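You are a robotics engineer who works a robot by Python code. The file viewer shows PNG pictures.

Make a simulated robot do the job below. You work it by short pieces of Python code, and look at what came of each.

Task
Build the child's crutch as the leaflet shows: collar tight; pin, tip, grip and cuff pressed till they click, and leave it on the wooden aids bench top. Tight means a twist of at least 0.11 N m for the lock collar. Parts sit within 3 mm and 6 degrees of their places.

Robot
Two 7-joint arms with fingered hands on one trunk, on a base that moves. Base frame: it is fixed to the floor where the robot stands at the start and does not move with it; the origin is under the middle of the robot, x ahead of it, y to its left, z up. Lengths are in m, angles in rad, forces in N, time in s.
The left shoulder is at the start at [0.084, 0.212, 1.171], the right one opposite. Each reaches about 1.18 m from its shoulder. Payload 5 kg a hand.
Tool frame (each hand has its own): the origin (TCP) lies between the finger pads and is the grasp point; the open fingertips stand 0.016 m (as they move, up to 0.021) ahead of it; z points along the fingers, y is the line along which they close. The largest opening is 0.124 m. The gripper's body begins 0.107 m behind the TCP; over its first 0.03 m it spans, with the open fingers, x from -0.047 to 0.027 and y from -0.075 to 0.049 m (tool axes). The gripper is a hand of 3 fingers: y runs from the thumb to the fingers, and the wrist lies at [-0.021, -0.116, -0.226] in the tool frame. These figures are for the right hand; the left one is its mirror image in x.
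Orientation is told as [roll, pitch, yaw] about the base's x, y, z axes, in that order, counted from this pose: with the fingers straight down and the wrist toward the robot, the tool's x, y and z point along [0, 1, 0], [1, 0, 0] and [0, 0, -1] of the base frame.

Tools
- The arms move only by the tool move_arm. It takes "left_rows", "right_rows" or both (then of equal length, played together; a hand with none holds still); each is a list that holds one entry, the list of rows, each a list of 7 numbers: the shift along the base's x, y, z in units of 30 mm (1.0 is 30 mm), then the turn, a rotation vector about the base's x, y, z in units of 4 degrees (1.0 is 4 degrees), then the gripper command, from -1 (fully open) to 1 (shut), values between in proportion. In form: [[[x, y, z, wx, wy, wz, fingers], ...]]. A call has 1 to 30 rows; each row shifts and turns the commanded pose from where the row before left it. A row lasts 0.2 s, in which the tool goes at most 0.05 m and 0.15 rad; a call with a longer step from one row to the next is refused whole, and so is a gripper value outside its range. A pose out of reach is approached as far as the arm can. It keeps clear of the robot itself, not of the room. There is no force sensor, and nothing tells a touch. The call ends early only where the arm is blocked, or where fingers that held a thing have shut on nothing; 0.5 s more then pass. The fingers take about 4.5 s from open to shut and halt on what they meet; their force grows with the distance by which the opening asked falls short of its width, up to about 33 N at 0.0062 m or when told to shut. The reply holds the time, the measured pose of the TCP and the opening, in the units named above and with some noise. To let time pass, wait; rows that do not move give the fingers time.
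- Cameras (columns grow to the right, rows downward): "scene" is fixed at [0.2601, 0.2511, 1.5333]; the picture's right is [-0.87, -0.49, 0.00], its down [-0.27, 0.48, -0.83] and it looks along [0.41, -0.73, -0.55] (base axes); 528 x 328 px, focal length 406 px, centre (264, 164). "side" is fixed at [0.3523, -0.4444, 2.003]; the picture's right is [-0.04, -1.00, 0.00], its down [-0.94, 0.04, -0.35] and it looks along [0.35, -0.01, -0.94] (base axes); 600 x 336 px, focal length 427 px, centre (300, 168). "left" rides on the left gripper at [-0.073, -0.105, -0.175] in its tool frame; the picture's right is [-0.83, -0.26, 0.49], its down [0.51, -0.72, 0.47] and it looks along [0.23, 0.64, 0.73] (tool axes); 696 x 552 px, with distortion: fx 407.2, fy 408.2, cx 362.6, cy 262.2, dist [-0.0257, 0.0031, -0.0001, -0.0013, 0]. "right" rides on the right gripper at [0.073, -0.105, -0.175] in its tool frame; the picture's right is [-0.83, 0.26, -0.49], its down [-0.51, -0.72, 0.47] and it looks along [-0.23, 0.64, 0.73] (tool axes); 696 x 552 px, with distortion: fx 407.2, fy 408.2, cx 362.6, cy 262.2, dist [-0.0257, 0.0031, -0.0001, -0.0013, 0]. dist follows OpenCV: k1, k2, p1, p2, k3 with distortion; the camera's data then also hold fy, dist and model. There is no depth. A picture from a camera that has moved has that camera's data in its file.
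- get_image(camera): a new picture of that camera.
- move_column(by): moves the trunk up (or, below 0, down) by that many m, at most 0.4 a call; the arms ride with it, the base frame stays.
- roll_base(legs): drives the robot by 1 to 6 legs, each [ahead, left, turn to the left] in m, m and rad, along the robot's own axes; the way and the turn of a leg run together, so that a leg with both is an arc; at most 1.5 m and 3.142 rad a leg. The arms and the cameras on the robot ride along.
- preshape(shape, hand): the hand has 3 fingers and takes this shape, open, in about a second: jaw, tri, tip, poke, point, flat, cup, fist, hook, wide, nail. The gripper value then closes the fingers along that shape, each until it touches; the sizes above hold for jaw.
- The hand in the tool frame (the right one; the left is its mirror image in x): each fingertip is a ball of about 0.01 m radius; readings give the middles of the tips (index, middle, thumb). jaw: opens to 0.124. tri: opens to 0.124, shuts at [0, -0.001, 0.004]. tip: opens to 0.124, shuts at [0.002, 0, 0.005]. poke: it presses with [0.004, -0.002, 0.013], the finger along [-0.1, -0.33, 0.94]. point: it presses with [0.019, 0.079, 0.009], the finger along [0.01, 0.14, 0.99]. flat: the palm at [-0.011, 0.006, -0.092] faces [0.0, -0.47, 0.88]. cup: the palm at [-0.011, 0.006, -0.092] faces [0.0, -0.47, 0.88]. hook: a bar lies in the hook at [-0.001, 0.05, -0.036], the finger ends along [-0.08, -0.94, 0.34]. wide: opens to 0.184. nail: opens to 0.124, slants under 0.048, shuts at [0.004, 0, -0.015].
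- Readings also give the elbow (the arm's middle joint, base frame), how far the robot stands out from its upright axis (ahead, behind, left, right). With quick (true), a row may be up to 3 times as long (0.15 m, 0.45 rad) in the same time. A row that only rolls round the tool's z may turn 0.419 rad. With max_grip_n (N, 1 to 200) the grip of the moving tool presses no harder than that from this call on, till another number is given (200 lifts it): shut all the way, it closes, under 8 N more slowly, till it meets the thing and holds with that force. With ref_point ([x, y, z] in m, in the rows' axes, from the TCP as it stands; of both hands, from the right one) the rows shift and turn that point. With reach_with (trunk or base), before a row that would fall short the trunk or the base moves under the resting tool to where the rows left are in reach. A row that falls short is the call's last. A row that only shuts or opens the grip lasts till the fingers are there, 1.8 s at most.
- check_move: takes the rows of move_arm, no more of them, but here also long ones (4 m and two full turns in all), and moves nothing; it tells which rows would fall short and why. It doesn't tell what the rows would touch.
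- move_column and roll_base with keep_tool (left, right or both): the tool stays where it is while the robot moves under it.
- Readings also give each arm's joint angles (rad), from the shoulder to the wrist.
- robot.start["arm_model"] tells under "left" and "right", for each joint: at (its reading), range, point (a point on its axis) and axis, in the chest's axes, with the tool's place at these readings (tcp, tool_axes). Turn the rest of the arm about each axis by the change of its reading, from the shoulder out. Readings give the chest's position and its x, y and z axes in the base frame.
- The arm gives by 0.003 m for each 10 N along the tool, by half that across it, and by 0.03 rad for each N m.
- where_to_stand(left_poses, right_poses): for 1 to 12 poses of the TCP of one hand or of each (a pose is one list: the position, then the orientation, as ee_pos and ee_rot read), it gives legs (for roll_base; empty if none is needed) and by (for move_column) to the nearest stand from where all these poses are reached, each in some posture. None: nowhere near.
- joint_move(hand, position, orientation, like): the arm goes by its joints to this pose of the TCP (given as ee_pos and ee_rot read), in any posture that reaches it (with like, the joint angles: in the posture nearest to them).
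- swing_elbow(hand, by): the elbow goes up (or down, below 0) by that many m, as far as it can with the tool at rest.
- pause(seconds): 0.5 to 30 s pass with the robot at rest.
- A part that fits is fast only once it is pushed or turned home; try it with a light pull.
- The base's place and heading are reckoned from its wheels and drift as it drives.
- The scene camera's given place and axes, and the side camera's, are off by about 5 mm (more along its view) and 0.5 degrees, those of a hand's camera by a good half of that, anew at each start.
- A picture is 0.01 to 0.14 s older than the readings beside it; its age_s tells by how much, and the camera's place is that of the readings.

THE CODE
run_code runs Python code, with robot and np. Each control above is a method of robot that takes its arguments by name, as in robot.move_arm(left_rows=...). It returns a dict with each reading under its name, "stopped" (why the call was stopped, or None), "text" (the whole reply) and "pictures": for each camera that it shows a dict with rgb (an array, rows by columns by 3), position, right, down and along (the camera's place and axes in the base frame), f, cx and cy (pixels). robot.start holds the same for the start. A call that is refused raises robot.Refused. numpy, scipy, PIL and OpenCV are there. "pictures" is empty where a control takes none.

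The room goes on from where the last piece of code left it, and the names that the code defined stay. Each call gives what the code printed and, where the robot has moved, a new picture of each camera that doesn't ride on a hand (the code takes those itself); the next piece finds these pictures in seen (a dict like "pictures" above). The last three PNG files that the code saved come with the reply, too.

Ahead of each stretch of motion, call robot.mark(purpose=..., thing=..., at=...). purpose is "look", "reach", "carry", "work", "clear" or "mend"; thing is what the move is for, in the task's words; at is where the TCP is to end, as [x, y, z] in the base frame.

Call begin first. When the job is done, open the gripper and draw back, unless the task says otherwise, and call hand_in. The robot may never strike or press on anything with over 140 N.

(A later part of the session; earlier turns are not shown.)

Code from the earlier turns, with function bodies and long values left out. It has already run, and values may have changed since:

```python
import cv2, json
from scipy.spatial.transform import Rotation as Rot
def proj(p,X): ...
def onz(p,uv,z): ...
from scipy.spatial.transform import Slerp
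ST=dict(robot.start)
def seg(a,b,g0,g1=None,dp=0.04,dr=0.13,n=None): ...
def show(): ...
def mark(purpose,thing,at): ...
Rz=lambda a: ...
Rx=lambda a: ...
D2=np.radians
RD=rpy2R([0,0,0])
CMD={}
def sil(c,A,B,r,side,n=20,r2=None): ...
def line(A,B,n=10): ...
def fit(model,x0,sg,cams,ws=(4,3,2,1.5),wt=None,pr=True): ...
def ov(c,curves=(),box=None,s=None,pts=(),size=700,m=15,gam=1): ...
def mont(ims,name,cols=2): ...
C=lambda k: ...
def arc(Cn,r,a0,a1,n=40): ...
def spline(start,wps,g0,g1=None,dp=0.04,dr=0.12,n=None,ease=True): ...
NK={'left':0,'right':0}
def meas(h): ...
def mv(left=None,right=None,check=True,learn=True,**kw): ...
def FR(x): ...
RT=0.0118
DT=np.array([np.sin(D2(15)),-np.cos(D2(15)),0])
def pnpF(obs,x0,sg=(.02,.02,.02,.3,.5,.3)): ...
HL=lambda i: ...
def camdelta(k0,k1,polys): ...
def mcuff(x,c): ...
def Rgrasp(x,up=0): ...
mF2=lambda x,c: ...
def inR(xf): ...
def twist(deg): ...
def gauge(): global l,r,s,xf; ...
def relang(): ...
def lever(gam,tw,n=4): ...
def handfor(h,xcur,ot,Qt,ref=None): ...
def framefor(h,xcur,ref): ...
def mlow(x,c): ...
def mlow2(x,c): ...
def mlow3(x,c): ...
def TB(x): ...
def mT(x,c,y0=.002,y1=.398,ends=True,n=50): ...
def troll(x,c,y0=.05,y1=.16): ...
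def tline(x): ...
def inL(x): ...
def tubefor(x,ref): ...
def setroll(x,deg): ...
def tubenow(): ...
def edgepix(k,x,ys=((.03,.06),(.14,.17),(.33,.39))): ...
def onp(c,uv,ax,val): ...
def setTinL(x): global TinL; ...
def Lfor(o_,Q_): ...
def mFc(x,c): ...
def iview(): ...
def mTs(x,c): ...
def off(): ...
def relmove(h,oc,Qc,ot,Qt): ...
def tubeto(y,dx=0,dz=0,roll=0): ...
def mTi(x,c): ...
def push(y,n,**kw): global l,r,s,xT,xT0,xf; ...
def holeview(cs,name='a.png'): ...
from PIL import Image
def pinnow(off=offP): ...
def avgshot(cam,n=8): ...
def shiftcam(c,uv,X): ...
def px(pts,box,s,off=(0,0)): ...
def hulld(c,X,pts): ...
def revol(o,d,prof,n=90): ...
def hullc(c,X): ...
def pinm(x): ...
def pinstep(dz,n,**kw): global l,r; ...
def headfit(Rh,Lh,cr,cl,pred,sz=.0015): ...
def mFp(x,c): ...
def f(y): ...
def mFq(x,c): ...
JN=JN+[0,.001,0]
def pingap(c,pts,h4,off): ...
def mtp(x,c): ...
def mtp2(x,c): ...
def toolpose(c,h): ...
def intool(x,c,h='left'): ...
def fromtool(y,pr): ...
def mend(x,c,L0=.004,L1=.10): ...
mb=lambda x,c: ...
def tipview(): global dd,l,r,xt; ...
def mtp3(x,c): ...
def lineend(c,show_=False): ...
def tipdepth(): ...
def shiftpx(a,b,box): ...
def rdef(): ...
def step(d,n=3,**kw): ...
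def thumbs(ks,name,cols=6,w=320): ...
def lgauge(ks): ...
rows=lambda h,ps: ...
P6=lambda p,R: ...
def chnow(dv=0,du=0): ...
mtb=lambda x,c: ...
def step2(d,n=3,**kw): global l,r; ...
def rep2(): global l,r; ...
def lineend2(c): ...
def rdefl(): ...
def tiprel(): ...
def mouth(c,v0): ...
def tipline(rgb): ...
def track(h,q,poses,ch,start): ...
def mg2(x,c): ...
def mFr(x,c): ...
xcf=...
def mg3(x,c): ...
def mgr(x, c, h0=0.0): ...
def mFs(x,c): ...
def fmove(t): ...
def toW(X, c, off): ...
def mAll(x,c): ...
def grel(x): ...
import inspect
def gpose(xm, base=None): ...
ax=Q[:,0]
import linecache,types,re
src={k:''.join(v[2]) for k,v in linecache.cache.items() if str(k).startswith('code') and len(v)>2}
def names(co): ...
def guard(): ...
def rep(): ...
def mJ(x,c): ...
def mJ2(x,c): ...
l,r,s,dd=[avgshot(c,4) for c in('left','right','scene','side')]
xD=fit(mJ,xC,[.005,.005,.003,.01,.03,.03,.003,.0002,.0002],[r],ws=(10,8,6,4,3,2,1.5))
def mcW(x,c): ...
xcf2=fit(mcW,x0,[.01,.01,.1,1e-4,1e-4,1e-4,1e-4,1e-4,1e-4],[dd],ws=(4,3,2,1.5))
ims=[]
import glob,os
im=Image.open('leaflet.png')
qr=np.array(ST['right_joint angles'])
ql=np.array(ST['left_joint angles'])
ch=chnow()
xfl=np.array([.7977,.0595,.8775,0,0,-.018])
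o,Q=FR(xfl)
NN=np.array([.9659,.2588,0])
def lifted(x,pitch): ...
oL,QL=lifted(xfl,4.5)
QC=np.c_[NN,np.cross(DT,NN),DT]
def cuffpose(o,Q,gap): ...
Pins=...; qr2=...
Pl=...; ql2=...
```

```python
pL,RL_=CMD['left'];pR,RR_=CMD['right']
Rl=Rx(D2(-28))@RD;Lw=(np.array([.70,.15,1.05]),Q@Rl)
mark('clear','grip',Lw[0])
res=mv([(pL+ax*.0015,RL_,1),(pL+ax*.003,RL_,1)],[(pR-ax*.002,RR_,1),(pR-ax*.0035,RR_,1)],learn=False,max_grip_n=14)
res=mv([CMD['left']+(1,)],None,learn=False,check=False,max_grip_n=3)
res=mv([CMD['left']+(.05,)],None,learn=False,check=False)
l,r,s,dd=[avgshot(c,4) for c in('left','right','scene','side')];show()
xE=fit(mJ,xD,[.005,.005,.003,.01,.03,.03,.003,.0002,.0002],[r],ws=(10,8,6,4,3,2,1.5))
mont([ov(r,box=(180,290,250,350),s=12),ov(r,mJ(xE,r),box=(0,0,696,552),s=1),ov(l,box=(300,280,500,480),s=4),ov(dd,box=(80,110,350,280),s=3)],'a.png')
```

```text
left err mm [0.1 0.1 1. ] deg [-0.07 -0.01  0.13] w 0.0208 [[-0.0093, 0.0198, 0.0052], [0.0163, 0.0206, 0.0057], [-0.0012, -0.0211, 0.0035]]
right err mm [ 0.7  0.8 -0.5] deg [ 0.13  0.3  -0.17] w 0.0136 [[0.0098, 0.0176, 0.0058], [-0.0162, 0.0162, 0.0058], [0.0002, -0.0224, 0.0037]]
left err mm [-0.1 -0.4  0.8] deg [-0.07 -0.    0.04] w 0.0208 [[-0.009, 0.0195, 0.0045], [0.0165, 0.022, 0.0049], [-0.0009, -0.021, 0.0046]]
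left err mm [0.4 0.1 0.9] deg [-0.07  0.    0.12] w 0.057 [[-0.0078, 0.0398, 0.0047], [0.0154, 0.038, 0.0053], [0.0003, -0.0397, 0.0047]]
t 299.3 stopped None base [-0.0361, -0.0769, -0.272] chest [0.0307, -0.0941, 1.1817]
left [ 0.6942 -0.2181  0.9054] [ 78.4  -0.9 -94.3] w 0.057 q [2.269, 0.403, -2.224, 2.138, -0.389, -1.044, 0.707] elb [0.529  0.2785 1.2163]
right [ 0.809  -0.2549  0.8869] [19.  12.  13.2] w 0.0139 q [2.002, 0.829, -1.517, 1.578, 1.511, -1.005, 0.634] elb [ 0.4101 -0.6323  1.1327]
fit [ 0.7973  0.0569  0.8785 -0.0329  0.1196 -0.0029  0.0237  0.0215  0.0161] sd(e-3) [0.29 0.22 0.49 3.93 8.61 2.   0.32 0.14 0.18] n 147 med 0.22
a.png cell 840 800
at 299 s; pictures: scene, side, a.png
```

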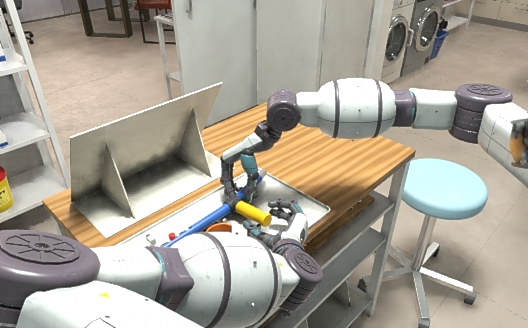

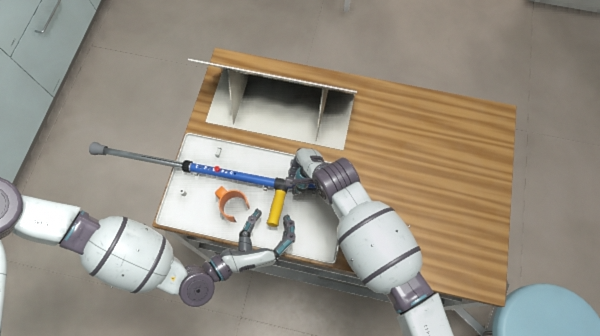

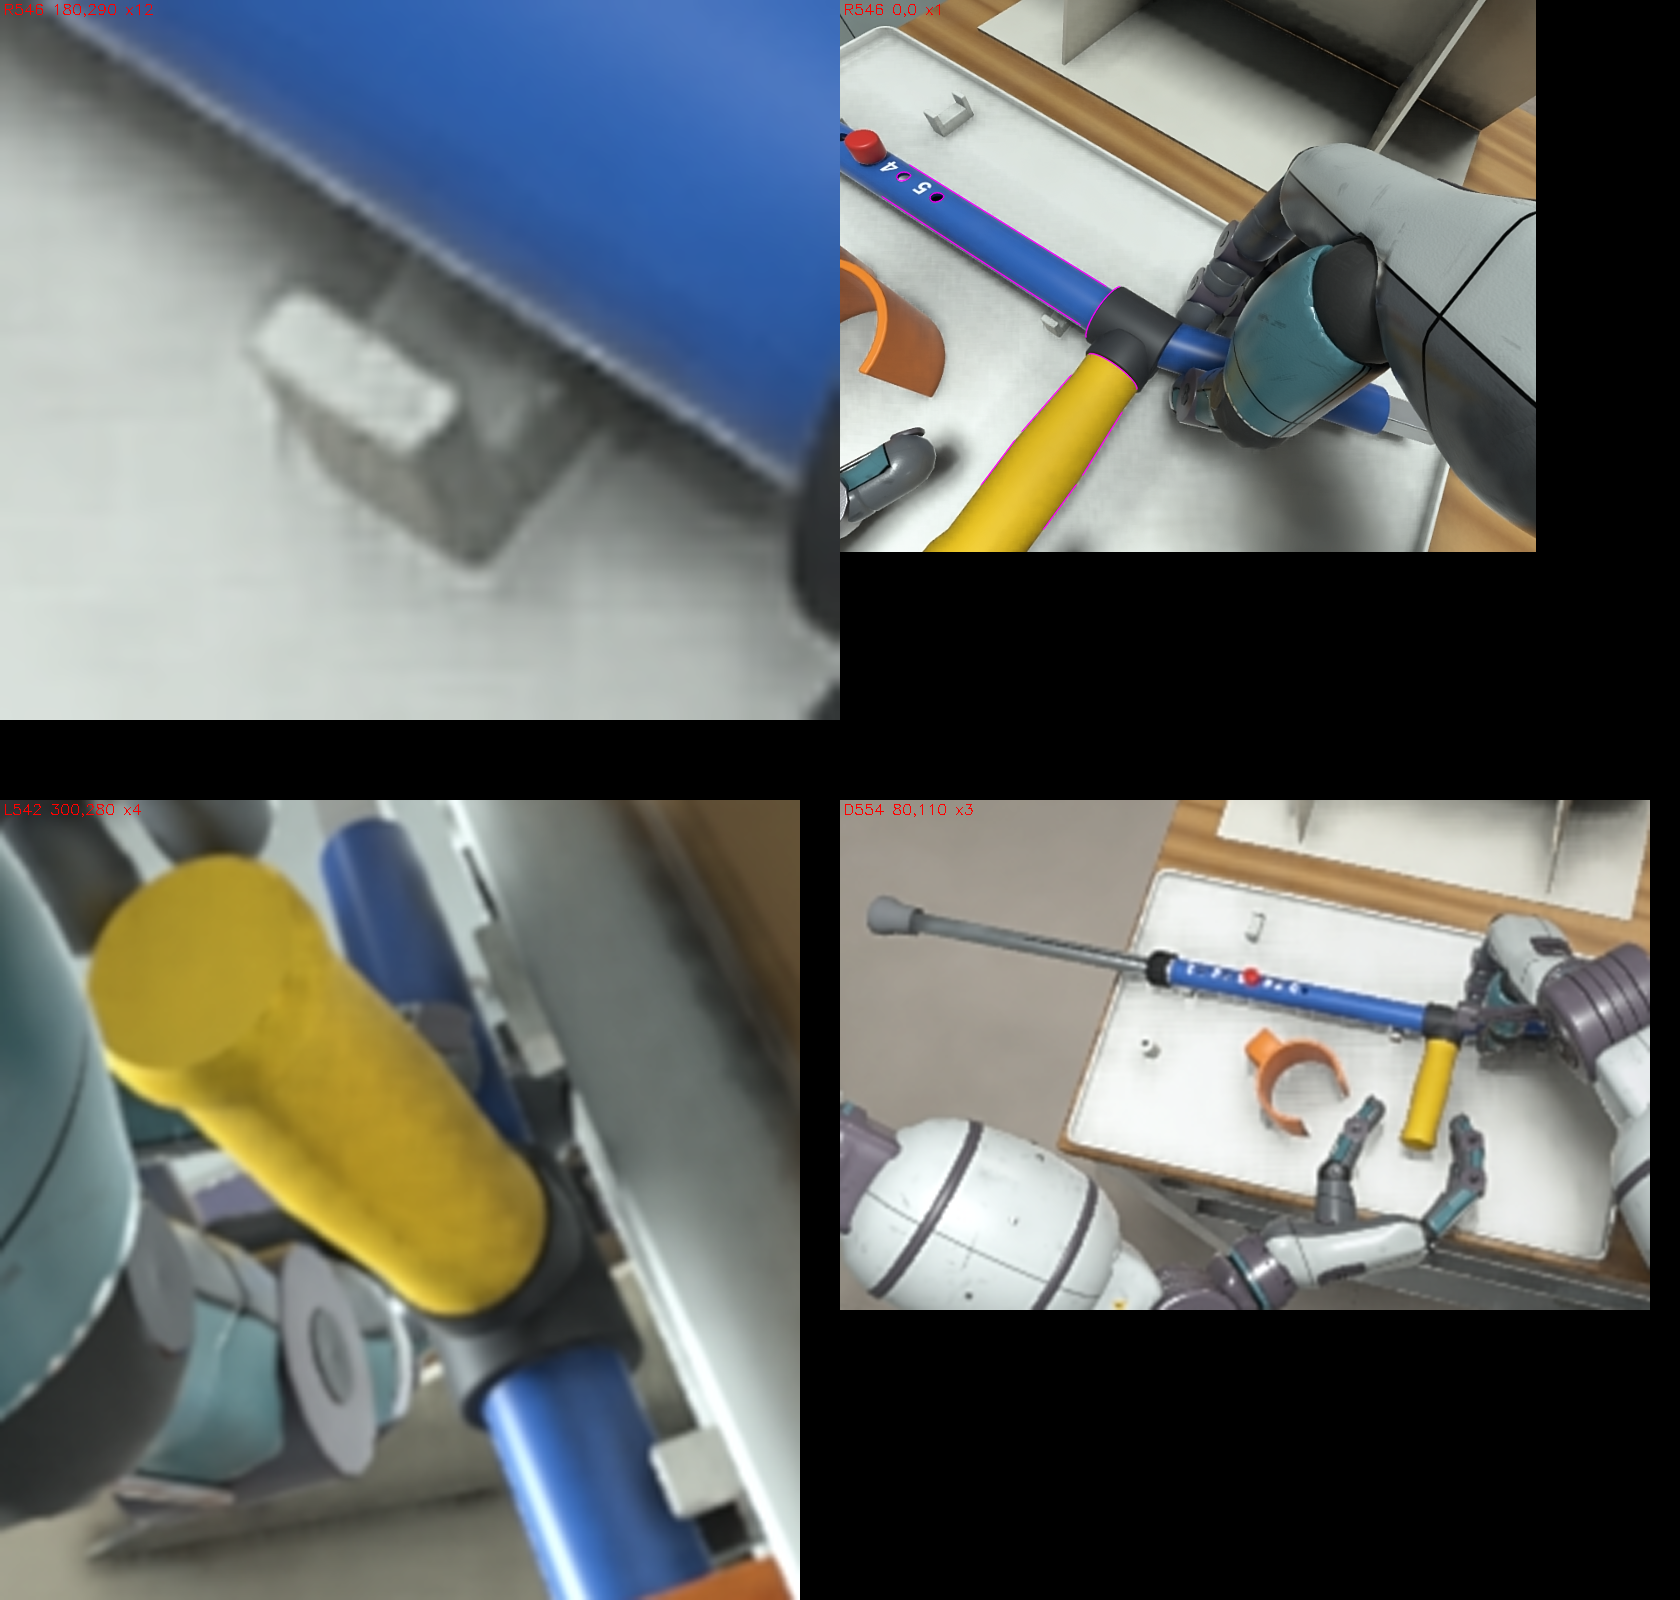

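```python
o_,Q_=FR(xE[:6]);W_=np.array([onz(r,np.array((180,290))+np.array(p)/12,.871) for p in[(297,287),(463,396)]]);m_=W_.mean(0);yy=(m_-o_)@Q_[:,1];du=(o_+Q_[:,1]*yy-m_);print(du)
CMD['left']=meas('left');NK['left']=1
pL,RL_=CMD['left'];pR,RR_=CMD['right']
tgR=(pR+[-(du[0]-.0124),0,-.0068],Rot.from_rotvec(-Q_[:,1]*D2(2.5)).as_matrix()@RR_)
sl=Slerp([0,1],Rot.from_matrix([RL_,Lw[1]]))
pl=spline(CMD['left'],[(pL-ax*.05+[0,0,.008],RL_),(np.array([.62,-.15,1.0]),sl(.25).as_matrix()),Lw],.05,dp=.038,dr=.115)
print(len(pl))
for p,R,g in pl[::2]: print(p.round(3),'cam',(p+R@[-.073,-.105,-.175]).round(3),'thumb',(p+R@[0,-.05,0]).round(3))
pr=seg(CMD['right'],(tgR[0]+[0,0,.006],RR_),1,n=2)+seg((tgR[0]+[0,0,.006],RR_),tgR,1,n=4)
res=mv(pl,pr,learn=False)
CMD['left']=meas('left');NK['left']=1
l,r,s,dd=[avgshot(c,4) for c in('left','right','scene','side')];show()
x0=xE.copy();x0[3:6]=[-.008,.075,-.008]
xF=fit(mJ,x0,[.005,.005,.003,.01,.03,.03,.003,.0002,.0002],[r],ws=(10,8,6,4,3,2,1.5))
mont([ov(r,mJ(xF,r),box=(0,0,696,552),s=1),l['rgb'],ov(s,box=(100,140,340,300),s=3),ov(dd,box=(80,110,350,280),s=3)],'a.png')
```

```text
[0.0146 0.0005 0.0151]
25
[ 0.666 -0.218  0.913] cam [ 0.488 -0.1    0.875] thumb [ 0.67  -0.168  0.913]
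[ 0.639 -0.213  0.932] cam [ 0.456 -0.103  0.898] thumb [ 0.641 -0.164  0.93 ]
[ 0.628 -0.197  0.959] cam [ 0.434 -0.105  0.935] thumb [ 0.626 -0.148  0.951]
[ 0.621 -0.17   0.987] cam [ 0.417 -0.098  0.979] thumb [ 0.613 -0.123  0.975]
[ 0.62  -0.14   1.004] cam [ 0.41  -0.088  1.017] thumb [ 0.605 -0.095  0.987]
[ 0.622 -0.106  1.015] cam [ 0.411 -0.074  1.056] thumb [ 0.599 -0.066  0.996]
[ 0.626 -0.069  1.026] cam [ 0.421 -0.053  1.096] thumb [ 0.596 -0.035  1.005]
[ 0.633 -0.029  1.035] cam [ 0.441 -0.024  1.134] thumb [ 0.596 -0.002  1.015]
[0.643 0.011 1.041] cam [0.467 0.011 1.168] thumb [0.601 0.031 1.024]
[0.656 0.049 1.045] cam [0.498 0.05  1.194] thumb [0.61  0.064 1.032]
[0.669 0.085 1.048] cam [0.53  0.09  1.214] thumb [0.621 0.094 1.039]
[0.684 0.118 1.05 ] cam [0.563 0.129 1.229] thumb [0.635 0.123 1.045]
[0.7  0.15 1.05] cam [0.595 0.17  1.239] thumb [0.65  0.151 1.05 ]
left err mm [ 0.7 -0.4 -0.1] deg [-0.04 -0.13  0.16] w 0.0571 [[-0.0076, 0.0393, 0.0049], [0.0154, 0.038, 0.0053], [0.0003, -0.0397, 0.0047]]
right err mm [ 0.6 -0.4 -0.2] deg [-0.15 -0.14 -0.34] w 0.0147 [[0.0089, 0.0173, 0.0058], [-0.0158, 0.0151, 0.0055], [-0.0034, -0.0219, 0.0037]]
t 305.1 stopped None base [-0.0361, -0.0769, -0.272] chest [0.0305, -0.0941, 1.1825]
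left [0.7009 0.1495 1.0496] [-28.1  -0.1  -0.9] w 0.0571 q [2.431, 1.264, -1.778, 2.058, 1.471, -0.838, 1.037] elb [0.2562 0.5705 1.2197]
right [ 0.8055 -0.2546  0.8799] [18.1  9.4 13.1] w 0.0147 q [1.997, 0.846, -1.532, 1.614, 1.463, -0.958, 0.658] elb [ 0.402  -0.6377  1.1326]
fit [ 0.7976  0.0562  0.8783 -0.0105  0.0589 -0.0108  0.0238  0.0216  0.0161] sd(e-3) [0.31 0.21 0.48 3.93 8.91 2.16 0.32 0.14 0.18] n 141 med 0.18
a.png cell 810 552
at 305 s; pictures: scene, side, a.png
```

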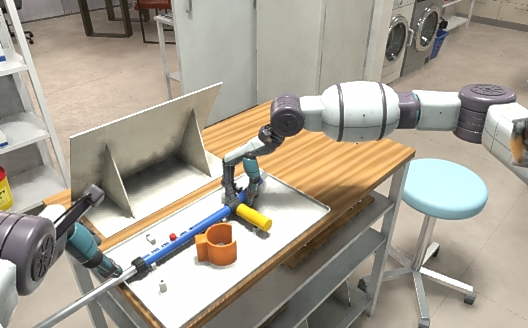

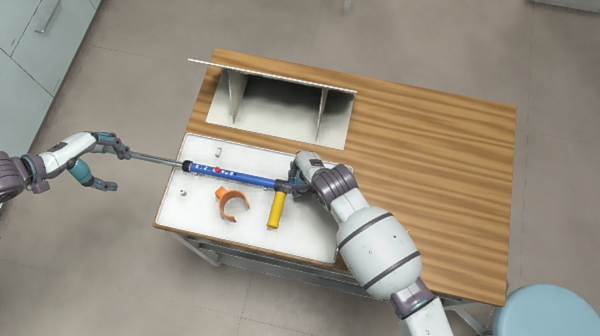

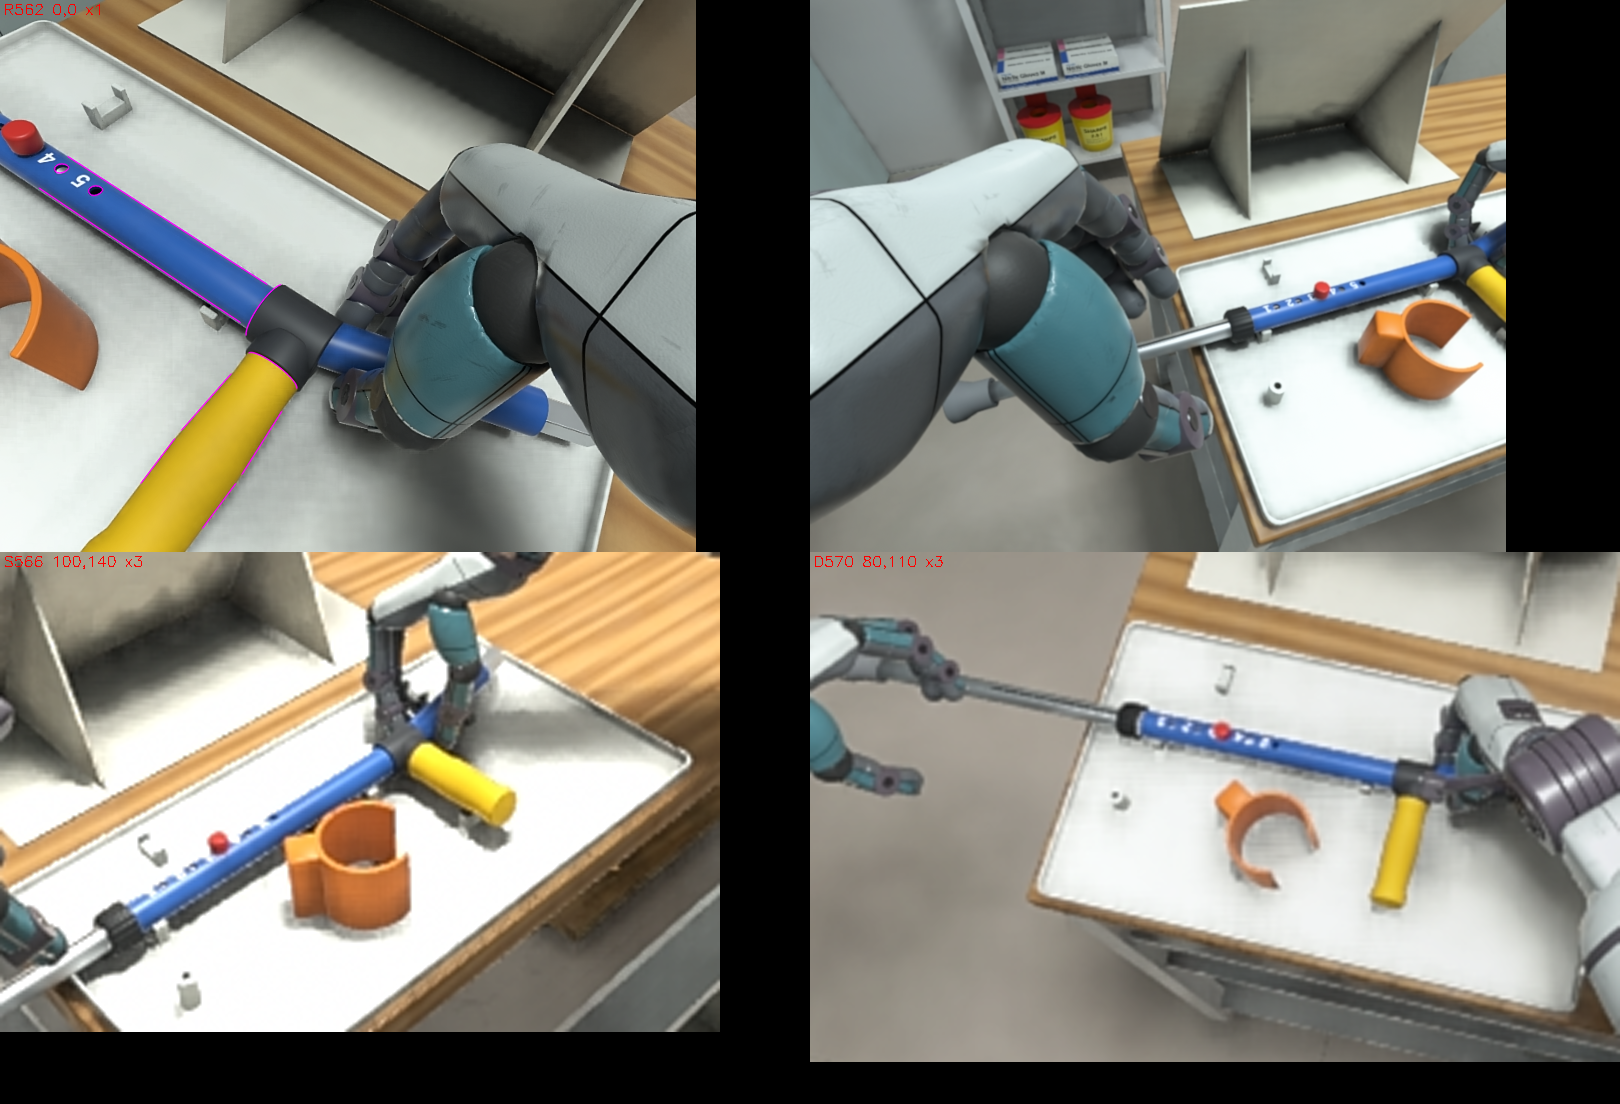

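```python
def mcL(x,c):
    cs=mcuff(x,c)
    return cs if c['name']=='left' else [arc([x[0],x[1],x[3]],rr,np.degrees(x[2])-130,np.degrees(x[2])-65) for rr in x[4:6]]
xcf3=fit(mcL,xcf2+[0,-.003,0,0,0,0,0,0,0],[.01,.01,.1,1e-3,1e-4,1e-4,1e-4,1e-4,1e-3],[l,r],ws=(6,4,3,2,1.5))
mont([ov(l,mcL(xcf3,l),size=700),ov(r,mcL(xcf3,r),size=700)],'b.png')
tl=30;Rg=Rx(D2(-tl))@RD;pg=np.array([.0465,0,-.021])-Rg@[-.004,0,.0045]
Qc=Rz(xcf3[2]);oc=np.r_[xcf3[:2],.9155];Pp=(oc+Qc@pg,Qc@Rg);print(Pp[0])
assert np.linalg.norm(xcf3[:2]-xcf2[:2])<.008
mark('clear','frame',CMD['right'][0]+[0,0,.06])
res=mv(None,[CMD['right']+(1,)],learn=False,check=False,max_grip_n=3)
res=mv(None,[CMD['right']+(.17,)],learn=False,check=False)
CMD['right']=meas('right');NK['right']=1
pR,RR_=CMD['right']
mark('reach','cuff',Pp[0])
sl=Slerp([0,1],Rot.from_matrix([RR_,Pp[1]]))
hv=(Pp[0]+[0,0,.062],Pp[1])
pr=spline(CMD['right'],[(pR+[0,-.002,.04],RR_),(np.array([.775,-.185,.97]),sl(.4).as_matrix()),hv],.17,dp=.035,dr=.115)
for p,R,g in pr: print(p.round(3),'lowest',min((p+R@np.array(v))[2] for v in[(.008,.037,.005),(-.016,.037,.005),(0,-.037,.004)]).round(3)-.011)
res=mv(None,pr)
l,r,s,dd=[avgshot(c,4) for c in('left','right','scene','side')];show()
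mont([ov(r,mcuff(xcf3,r),box=(0,0,696,552),s=1),l['rgb'],ov(s,box=(100,140,340,300),s=3),ov(dd,box=(80,110,350,280),s=3)],'a.png')
```

```text
fit [ 0.7107 -0.1088  1.0448  0.914   0.0375  0.034   0.0591  0.0135  0.9142] sd(e-3) [0.07 0.07 9.38 0.09 0.06 0.06 0.1  0.09 0.52] n 258 med 0.2
b.png cell 680 590
[ 0.7291 -0.0657  0.8964]
right err mm [ 0.7 -0.6 -0.1] deg [-0.12 -0.14 -0.14] w 0.0136 [[0.0095, 0.0168, 0.006], [-0.0158, 0.0151, 0.0055], [-0.0016, -0.0228, 0.004]]
right err mm [0.5 0.2 0.1] deg [-0.16 -0.08  0.02] w 0.0516 [[0.0084, 0.0356, 0.0057], [-0.0147, 0.0356, 0.005], [0.0005, -0.0374, 0.0031]]
[ 0.806 -0.257  0.906] lowest 0.88
[ 0.806 -0.257  0.924] lowest 0.898
[ 0.803 -0.251  0.938] lowest 0.913
[ 0.798 -0.238  0.951] lowest 0.9279999999999999
[ 0.789 -0.218  0.962] lowest 0.942
[ 0.78  -0.196  0.969] lowest 0.951
[ 0.771 -0.176  0.97 ] lowest 0.953
[ 0.764 -0.158  0.97 ] lowest 0.953
[ 0.757 -0.139  0.969] lowest 0.953
[ 0.75  -0.122  0.968] lowest 0.951
[ 0.744 -0.106  0.966] lowest 0.949
[ 0.739 -0.091  0.964] lowest 0.946
[ 0.734 -0.078  0.962] lowest 0.943
[ 0.729 -0.066  0.958] lowest 0.939
right err mm [-0.7 -0.2  0.8] deg [ 0.02  0.21 -0.16] w 0.0516 [[0.0084, 0.0356, 0.0057], [-0.0147, 0.0356, 0.005], [0.0005, -0.0374, 0.0031]]
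t 310.9 stopped None base [-0.0361, -0.0769, -0.272] chest [0.0299, -0.0943, 1.1825]
left [0.7011 0.1492 1.0495] [-28.1  -0.1  -0.9] w 0.0571 q [2.433, 1.264, -1.777, 2.058, 1.471, -0.84, 1.037] elb [0.2549 0.5712 1.219 ]
right [ 0.728  -0.0656  0.9579] [-29.7   0.2  59.7] w 0.0516 q [2.194, 0.604, -1.669, 2.016, 0.876, -1.07, 0.389] elb [ 0.4763 -0.5446  1.1967]
a.png cell 810 552
at 311 s; pictures: scene, side, b.png, a.png
```

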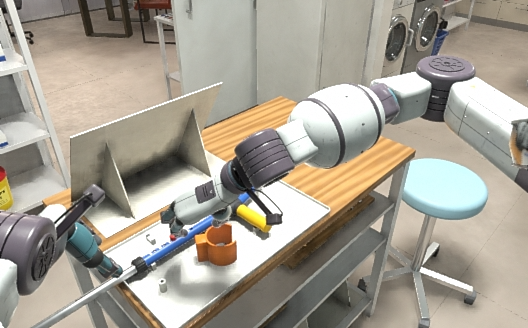

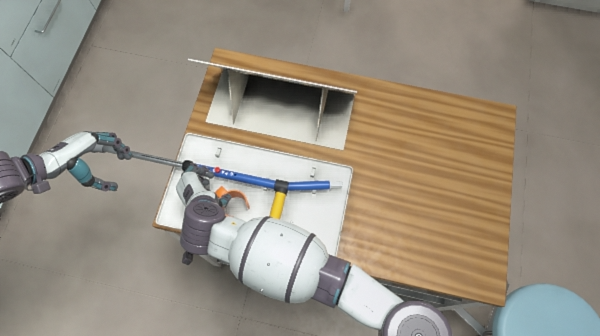

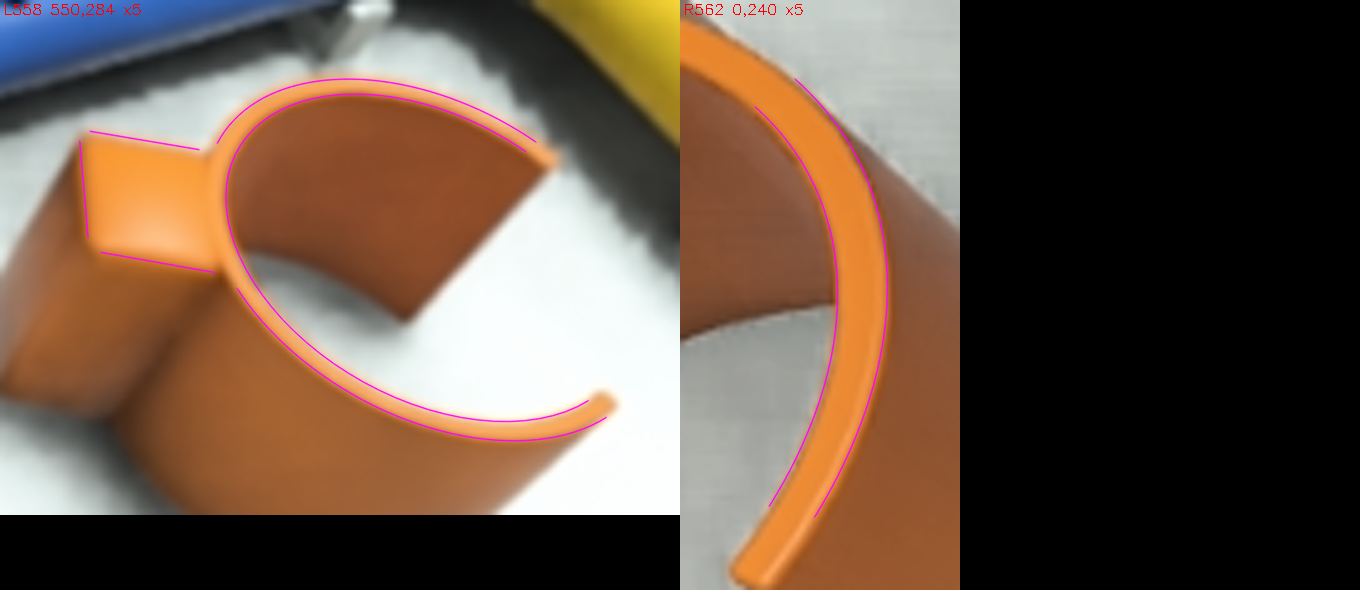

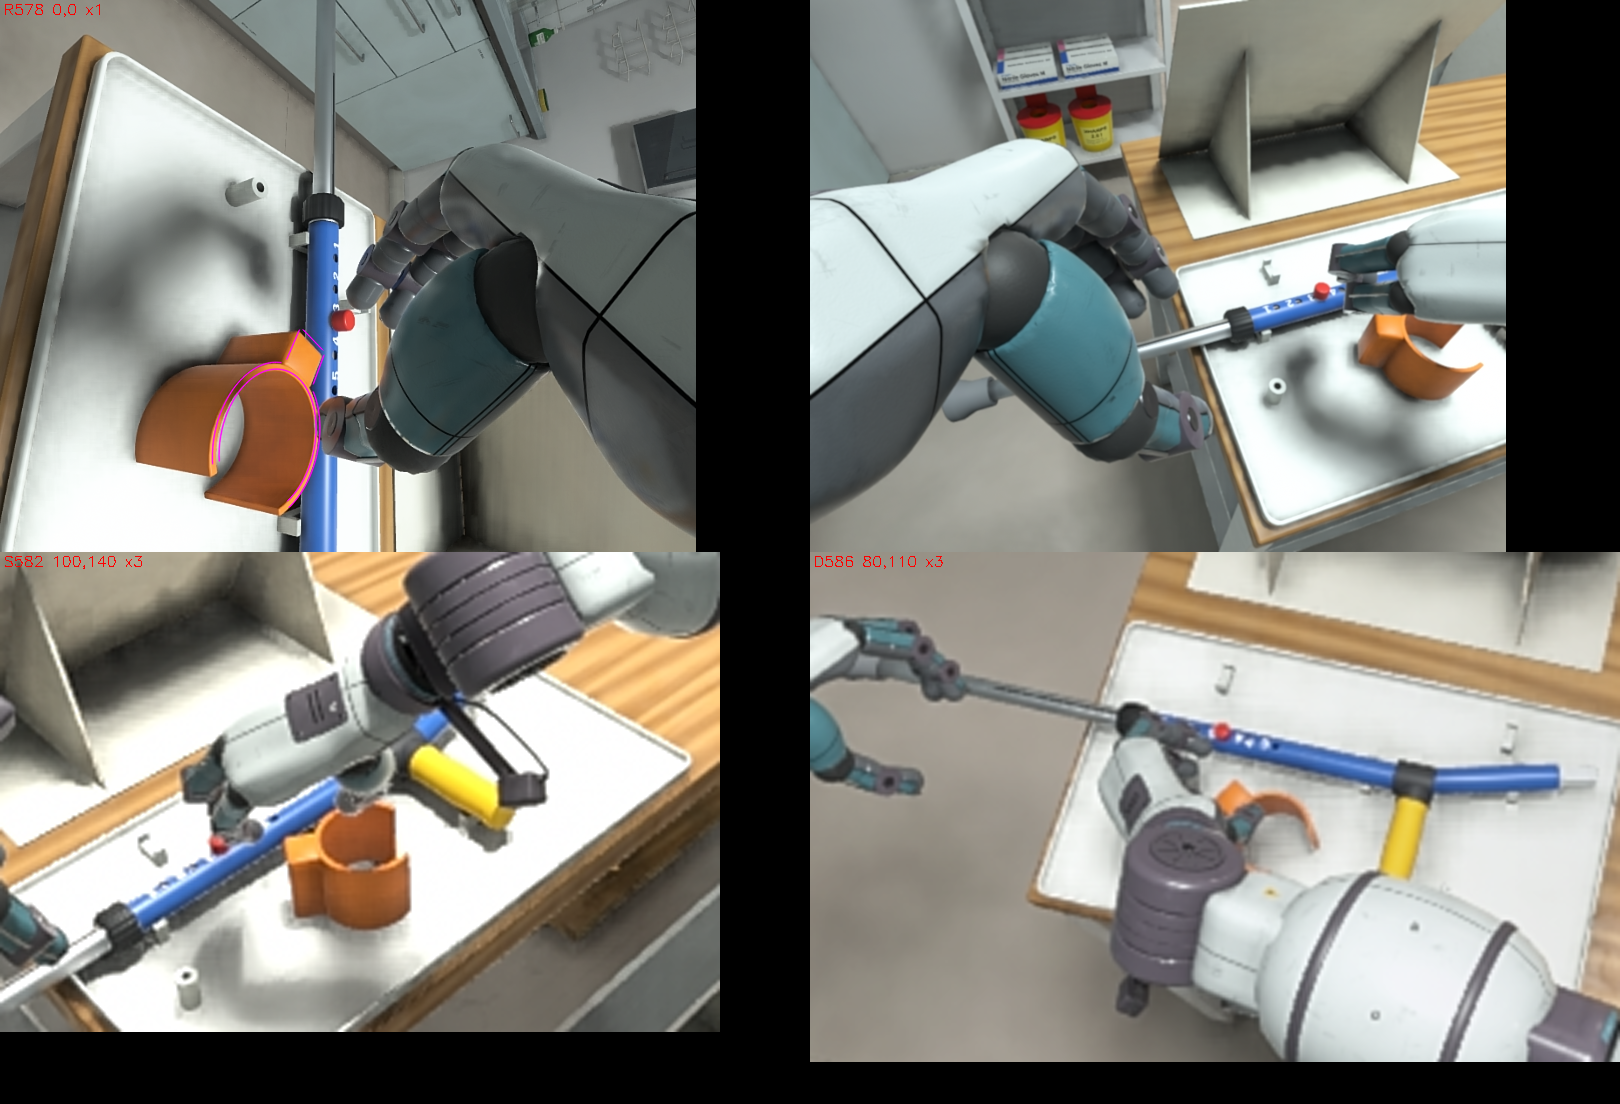

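```python
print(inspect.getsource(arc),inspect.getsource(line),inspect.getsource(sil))
CD=np.array([.0375,.034,.0591,.0135,.060,D2(136),-.0005])  # ro ri sx sw H end zs
def cuffcurves(d):
    ro,ri,sx,sw,H,ea,zs=d;e=np.degrees(ea)-3;pt=lambda rr,a,z:np.array([rr*np.cos(a),rr*np.sin(a),z])
    return dict(toL=arc([0,0,0],ro,28,e),toR=arc([0,0,0],ro,-e,-28),tiL=arc([0,0,0],ri,45,e),tiR=arc([0,0,0],ri,-e,-45),
      boL=arc([0,0,-H],ro,65,e),biR=arc([0,0,-H],ri,-e,-95),eL=line(pt(ro,ea,-.004),pt(ro,ea,-H+.003)),eLi=line(pt(ri,ea,-.004),pt(ri,ea,-H+.003)),eR=line(pt(ro,-ea,-.004),pt(ro,-ea,-H+.003)),
      sto=line([sx,-sw*.8,zs],[sx,sw*.8,zs]),stL=line([ro,sw,zs],[sx-.002,sw,zs]),stR=line([ro,-sw,zs],[sx-.002,-sw,zs]),
      svL=line([sx,sw,-.004],[sx,sw,-H+.003]),svR=line([sx,-sw,-.004],[sx,-sw,-H+.003]),sbL=line([ro+.008,sw,-H],[sx-.002,sw,-H]),sbo=line([sx,-sw*.8,-H],[sx,sw*.8,-H]),sbR=line([ro+.002,-sw,-H],[sx-.002,-sw,-H]))
CK={'right':'toL toR tiL tiR boL biR eLi eR sto stR svL sbL'.split(),'left':'toL tiL boL eL sbL sbo svR'.split()}
def mC6(x,c):
    o,Q=FR(x[:6]);cc=cuffcurves(x[6:] if len(x)>6 else CD);return [cc[k]@Q.T+o for k in CK[c['name']]]
xq=fit(mC6,np.r_[xcf3[:2],.914,0,0,xcf3[2],CD],[.003,.003,.001,.005,.005,.03,2e-4,2e-4,4e-4,4e-4,1e-3,.05,5e-4],[r],ws=(6,4,3,2,1.5,1.2))
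xql=fit(mC6,xq,[.003,.003,.001,.005,.005,.03]+[1e-5]*7,[l],ws=(6,4,3,2,1.5,1.2))
mont([ov(r,mC6(xq,r),size=1000),ov(l,mC6(xql,l),size=900)],'a.png')
```

```text
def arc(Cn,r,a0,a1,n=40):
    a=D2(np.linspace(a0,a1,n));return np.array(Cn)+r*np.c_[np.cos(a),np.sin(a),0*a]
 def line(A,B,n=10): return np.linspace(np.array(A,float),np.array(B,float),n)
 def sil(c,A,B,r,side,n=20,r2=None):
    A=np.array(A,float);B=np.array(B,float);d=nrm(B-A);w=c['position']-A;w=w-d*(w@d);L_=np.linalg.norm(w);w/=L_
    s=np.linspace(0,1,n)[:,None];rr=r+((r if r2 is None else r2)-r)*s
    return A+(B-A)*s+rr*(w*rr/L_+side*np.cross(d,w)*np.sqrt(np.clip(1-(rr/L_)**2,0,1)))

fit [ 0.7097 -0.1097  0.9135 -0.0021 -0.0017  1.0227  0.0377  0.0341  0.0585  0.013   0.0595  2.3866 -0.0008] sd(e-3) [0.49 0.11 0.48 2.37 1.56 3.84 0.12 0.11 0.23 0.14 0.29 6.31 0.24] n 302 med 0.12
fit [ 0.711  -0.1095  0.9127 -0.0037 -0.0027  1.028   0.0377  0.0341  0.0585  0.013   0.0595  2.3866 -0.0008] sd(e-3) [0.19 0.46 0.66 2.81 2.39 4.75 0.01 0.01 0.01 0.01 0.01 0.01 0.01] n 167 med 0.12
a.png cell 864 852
at 311 s; pictures: a.png
```

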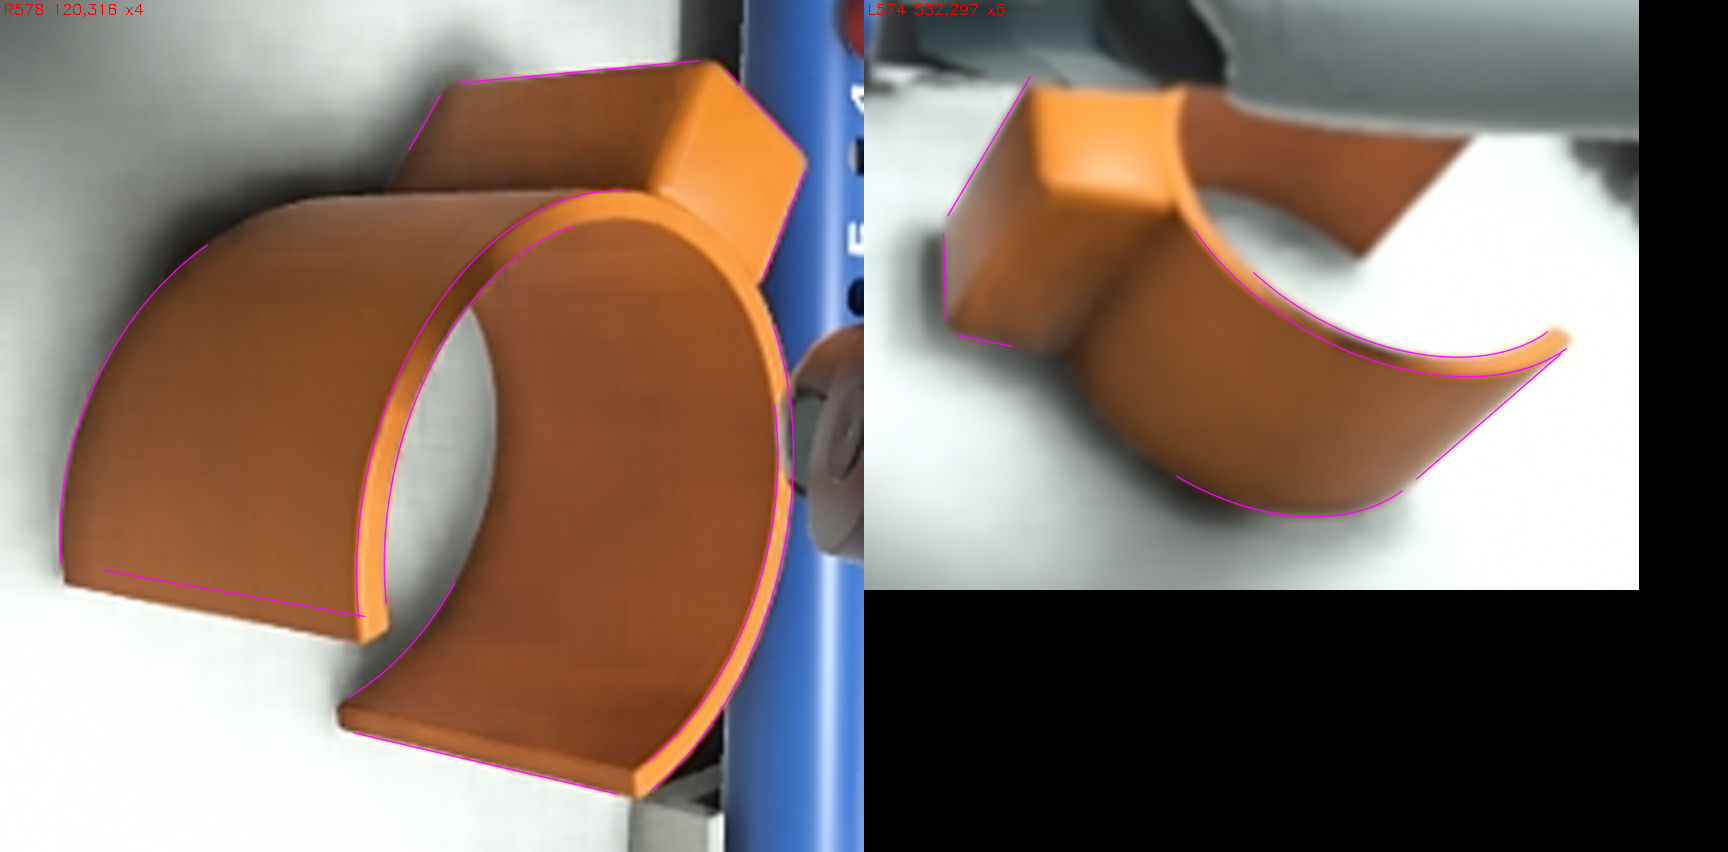

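```python
CK['right']='toL toR tiL tiR boL biR eL eR sto stR svL sbL'.split()
xq=fit(mC6,np.r_[xcf3[:2],.914,0,0,xcf3[2],CD],[.003,.003,.001,.005,.005,.03,2e-4,2e-4,4e-4,4e-4,1e-3,.05,5e-4],[r],ws=(6,4,3,2,1.5,1.2));CD=xq[6:].copy()
pg=np.array([.0465,0,-.021])-Rg@[-.0035,0,.0045]
Qc=Rz(xq[5]);oc=xq[:3].copy();Pp=(oc+Qc@pg,Qc@Rg);print(Pp[0])
res=mv(None,spline(CMD['right'],[(Pp[0]+[0,0,.03],Pp[1]),Pp],.17,.25,dp=.018))
r1=avgshot('right',3)
x1=fit(mC6,xq[:6],[.003,.003,.003,.01,.01,.03],[r1],ws=(6,4,3,2,1.5))
pt,Rt=toolpose(r1,'right');o_,Q_=FR(x1)
print('tips in cuff mm',[(Q_.T@(pt+Rt@np.array(t)-o_)*1000).round(1) for t in ST['right_fingertips']])
l=avgshot('left',3)
mont([ov(r1,mC6(x1,r1),size=900,m=60),ov(l,box=(480,220,696,420),s=4)],'a.png')
```

```text
fit [ 0.7098 -0.1097  0.9134 -0.0014 -0.0026  1.0288  0.0377  0.0341  0.0584  0.0129  0.0595  2.3974 -0.0005] sd(e-3) [0.49 0.1  0.48 2.29 1.49 2.32 0.12 0.11 0.21 0.13 0.28 3.61 0.19] n 310 med 0.14
[ 0.7292 -0.0672  0.8945]
right err mm [ 0.2 -0.5 -0.2] deg [0.09 0.26 0.28] w 0.0479 [[0.0075, 0.0322, 0.0054], [-0.0151, 0.0324, 0.0054], [-0.0001, -0.0335, 0.0025]]
fit [ 0.7104 -0.1099  0.9133 -0.0007 -0.0037  1.0302] sd(e-3) [0.12 0.06 0.1  1.   1.53 2.1 ] n 238 med 0.18
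tips in cuff mm [array([ 78. ,   9.6, -28.5]), array([ 78.3, -10.1, -17.3]), array([ 12.3,   4.2, -22. ])]
a.png cell 864 800
at 312 s; pictures: scene, side, a.png
```

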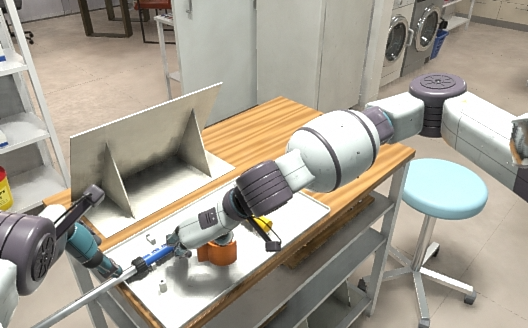

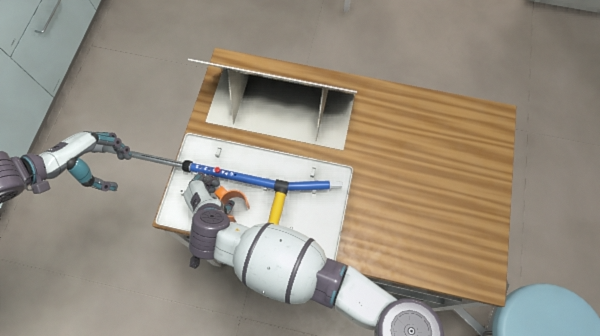

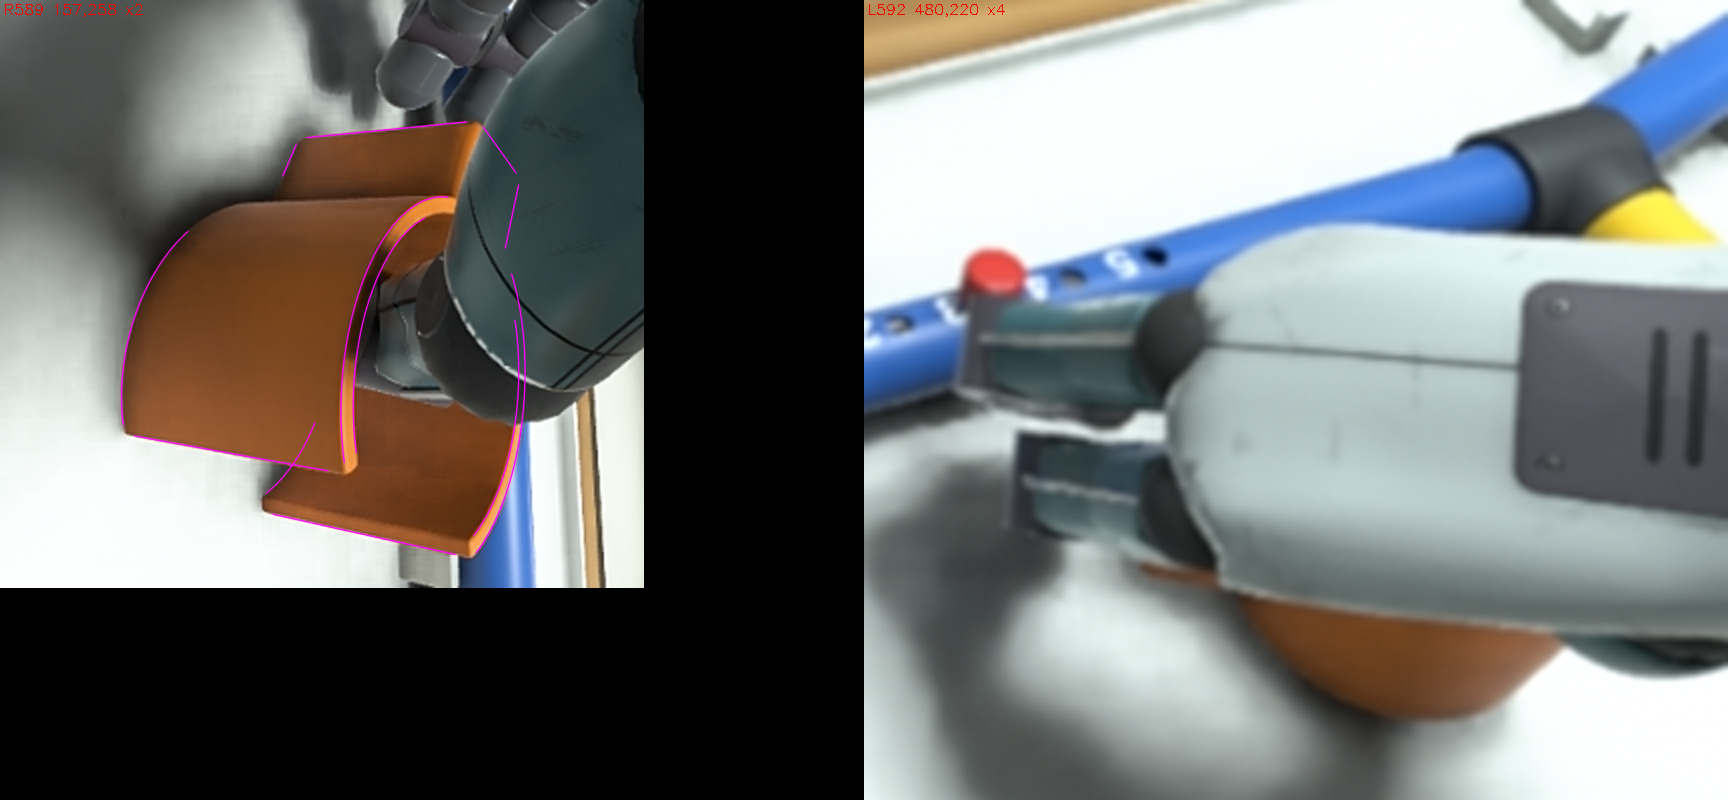

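```python
res=mv(None,[CMD['right']+(1,)],learn=False,check=False,max_grip_n=14)
_cc=cuffcurves
def cuffcurves(d):
    c_=_cc(d);ro,ri,sx,sw,H,ea,zs=d;e=np.degrees(ea)-3
    c_.update(toR2=arc([0,0,0],ro,-e,-105,14),tiR2=arc([0,0,0],ri,-e,-108,14),eRi=line([ri*np.cos(ea),-ri*np.sin(ea),-.004],[ri*np.cos(ea),-ri*np.sin(ea),-H+.003]));return c_
CK['right']='toL tiL boL eL eR svL sbL toR2 tiR2'.split()
r=avgshot('right',4)
x2=fit(mC6,x1,[.003,.003,.003,.05,.05,.08],[r],ws=(8,6,4,3,2,1.5))
def ctips(x,c):
    pt,Rt=toolpose(c,'right');o_,Q_=FR(x);print('tips in cuff mm',[(Q_.T@(pt+Rt@np.array(t)-o_)*1000).round(1) for t in ST['right_fingertips']])
    return Rt.T@(o_-pt),Rt.T@Q_
yc=ctips(x2,r)
s=avgshot('scene',3)
mont([ov(r,mC6(x2,r),size=900,m=60),ov(s,box=(140,190,300,300),s=6)],'a.png')
```

```text
right err mm [ 0.  -0.4  0.1] deg [0.11 0.15 0.19] w 0.0206 [[0.009, 0.0178, 0.0049], [-0.0165, 0.0175, 0.0052], [-0.0002, -0.0216, 0.0028]]
fit [ 0.7071 -0.111   0.9133 -0.009  -0.0049  0.9892] sd(e-3) [0.13 0.06 0.12 1.37 1.83 2.08] n 192 med 0.18
tips in cuff mm [array([ 65.9,  11.5, -28.5]), array([ 66.6, -10.9, -16.4]), array([ 26.9,   2.8, -22.2])]
a.png cell 960 660
at 314 s; pictures: scene, side, a.png
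```

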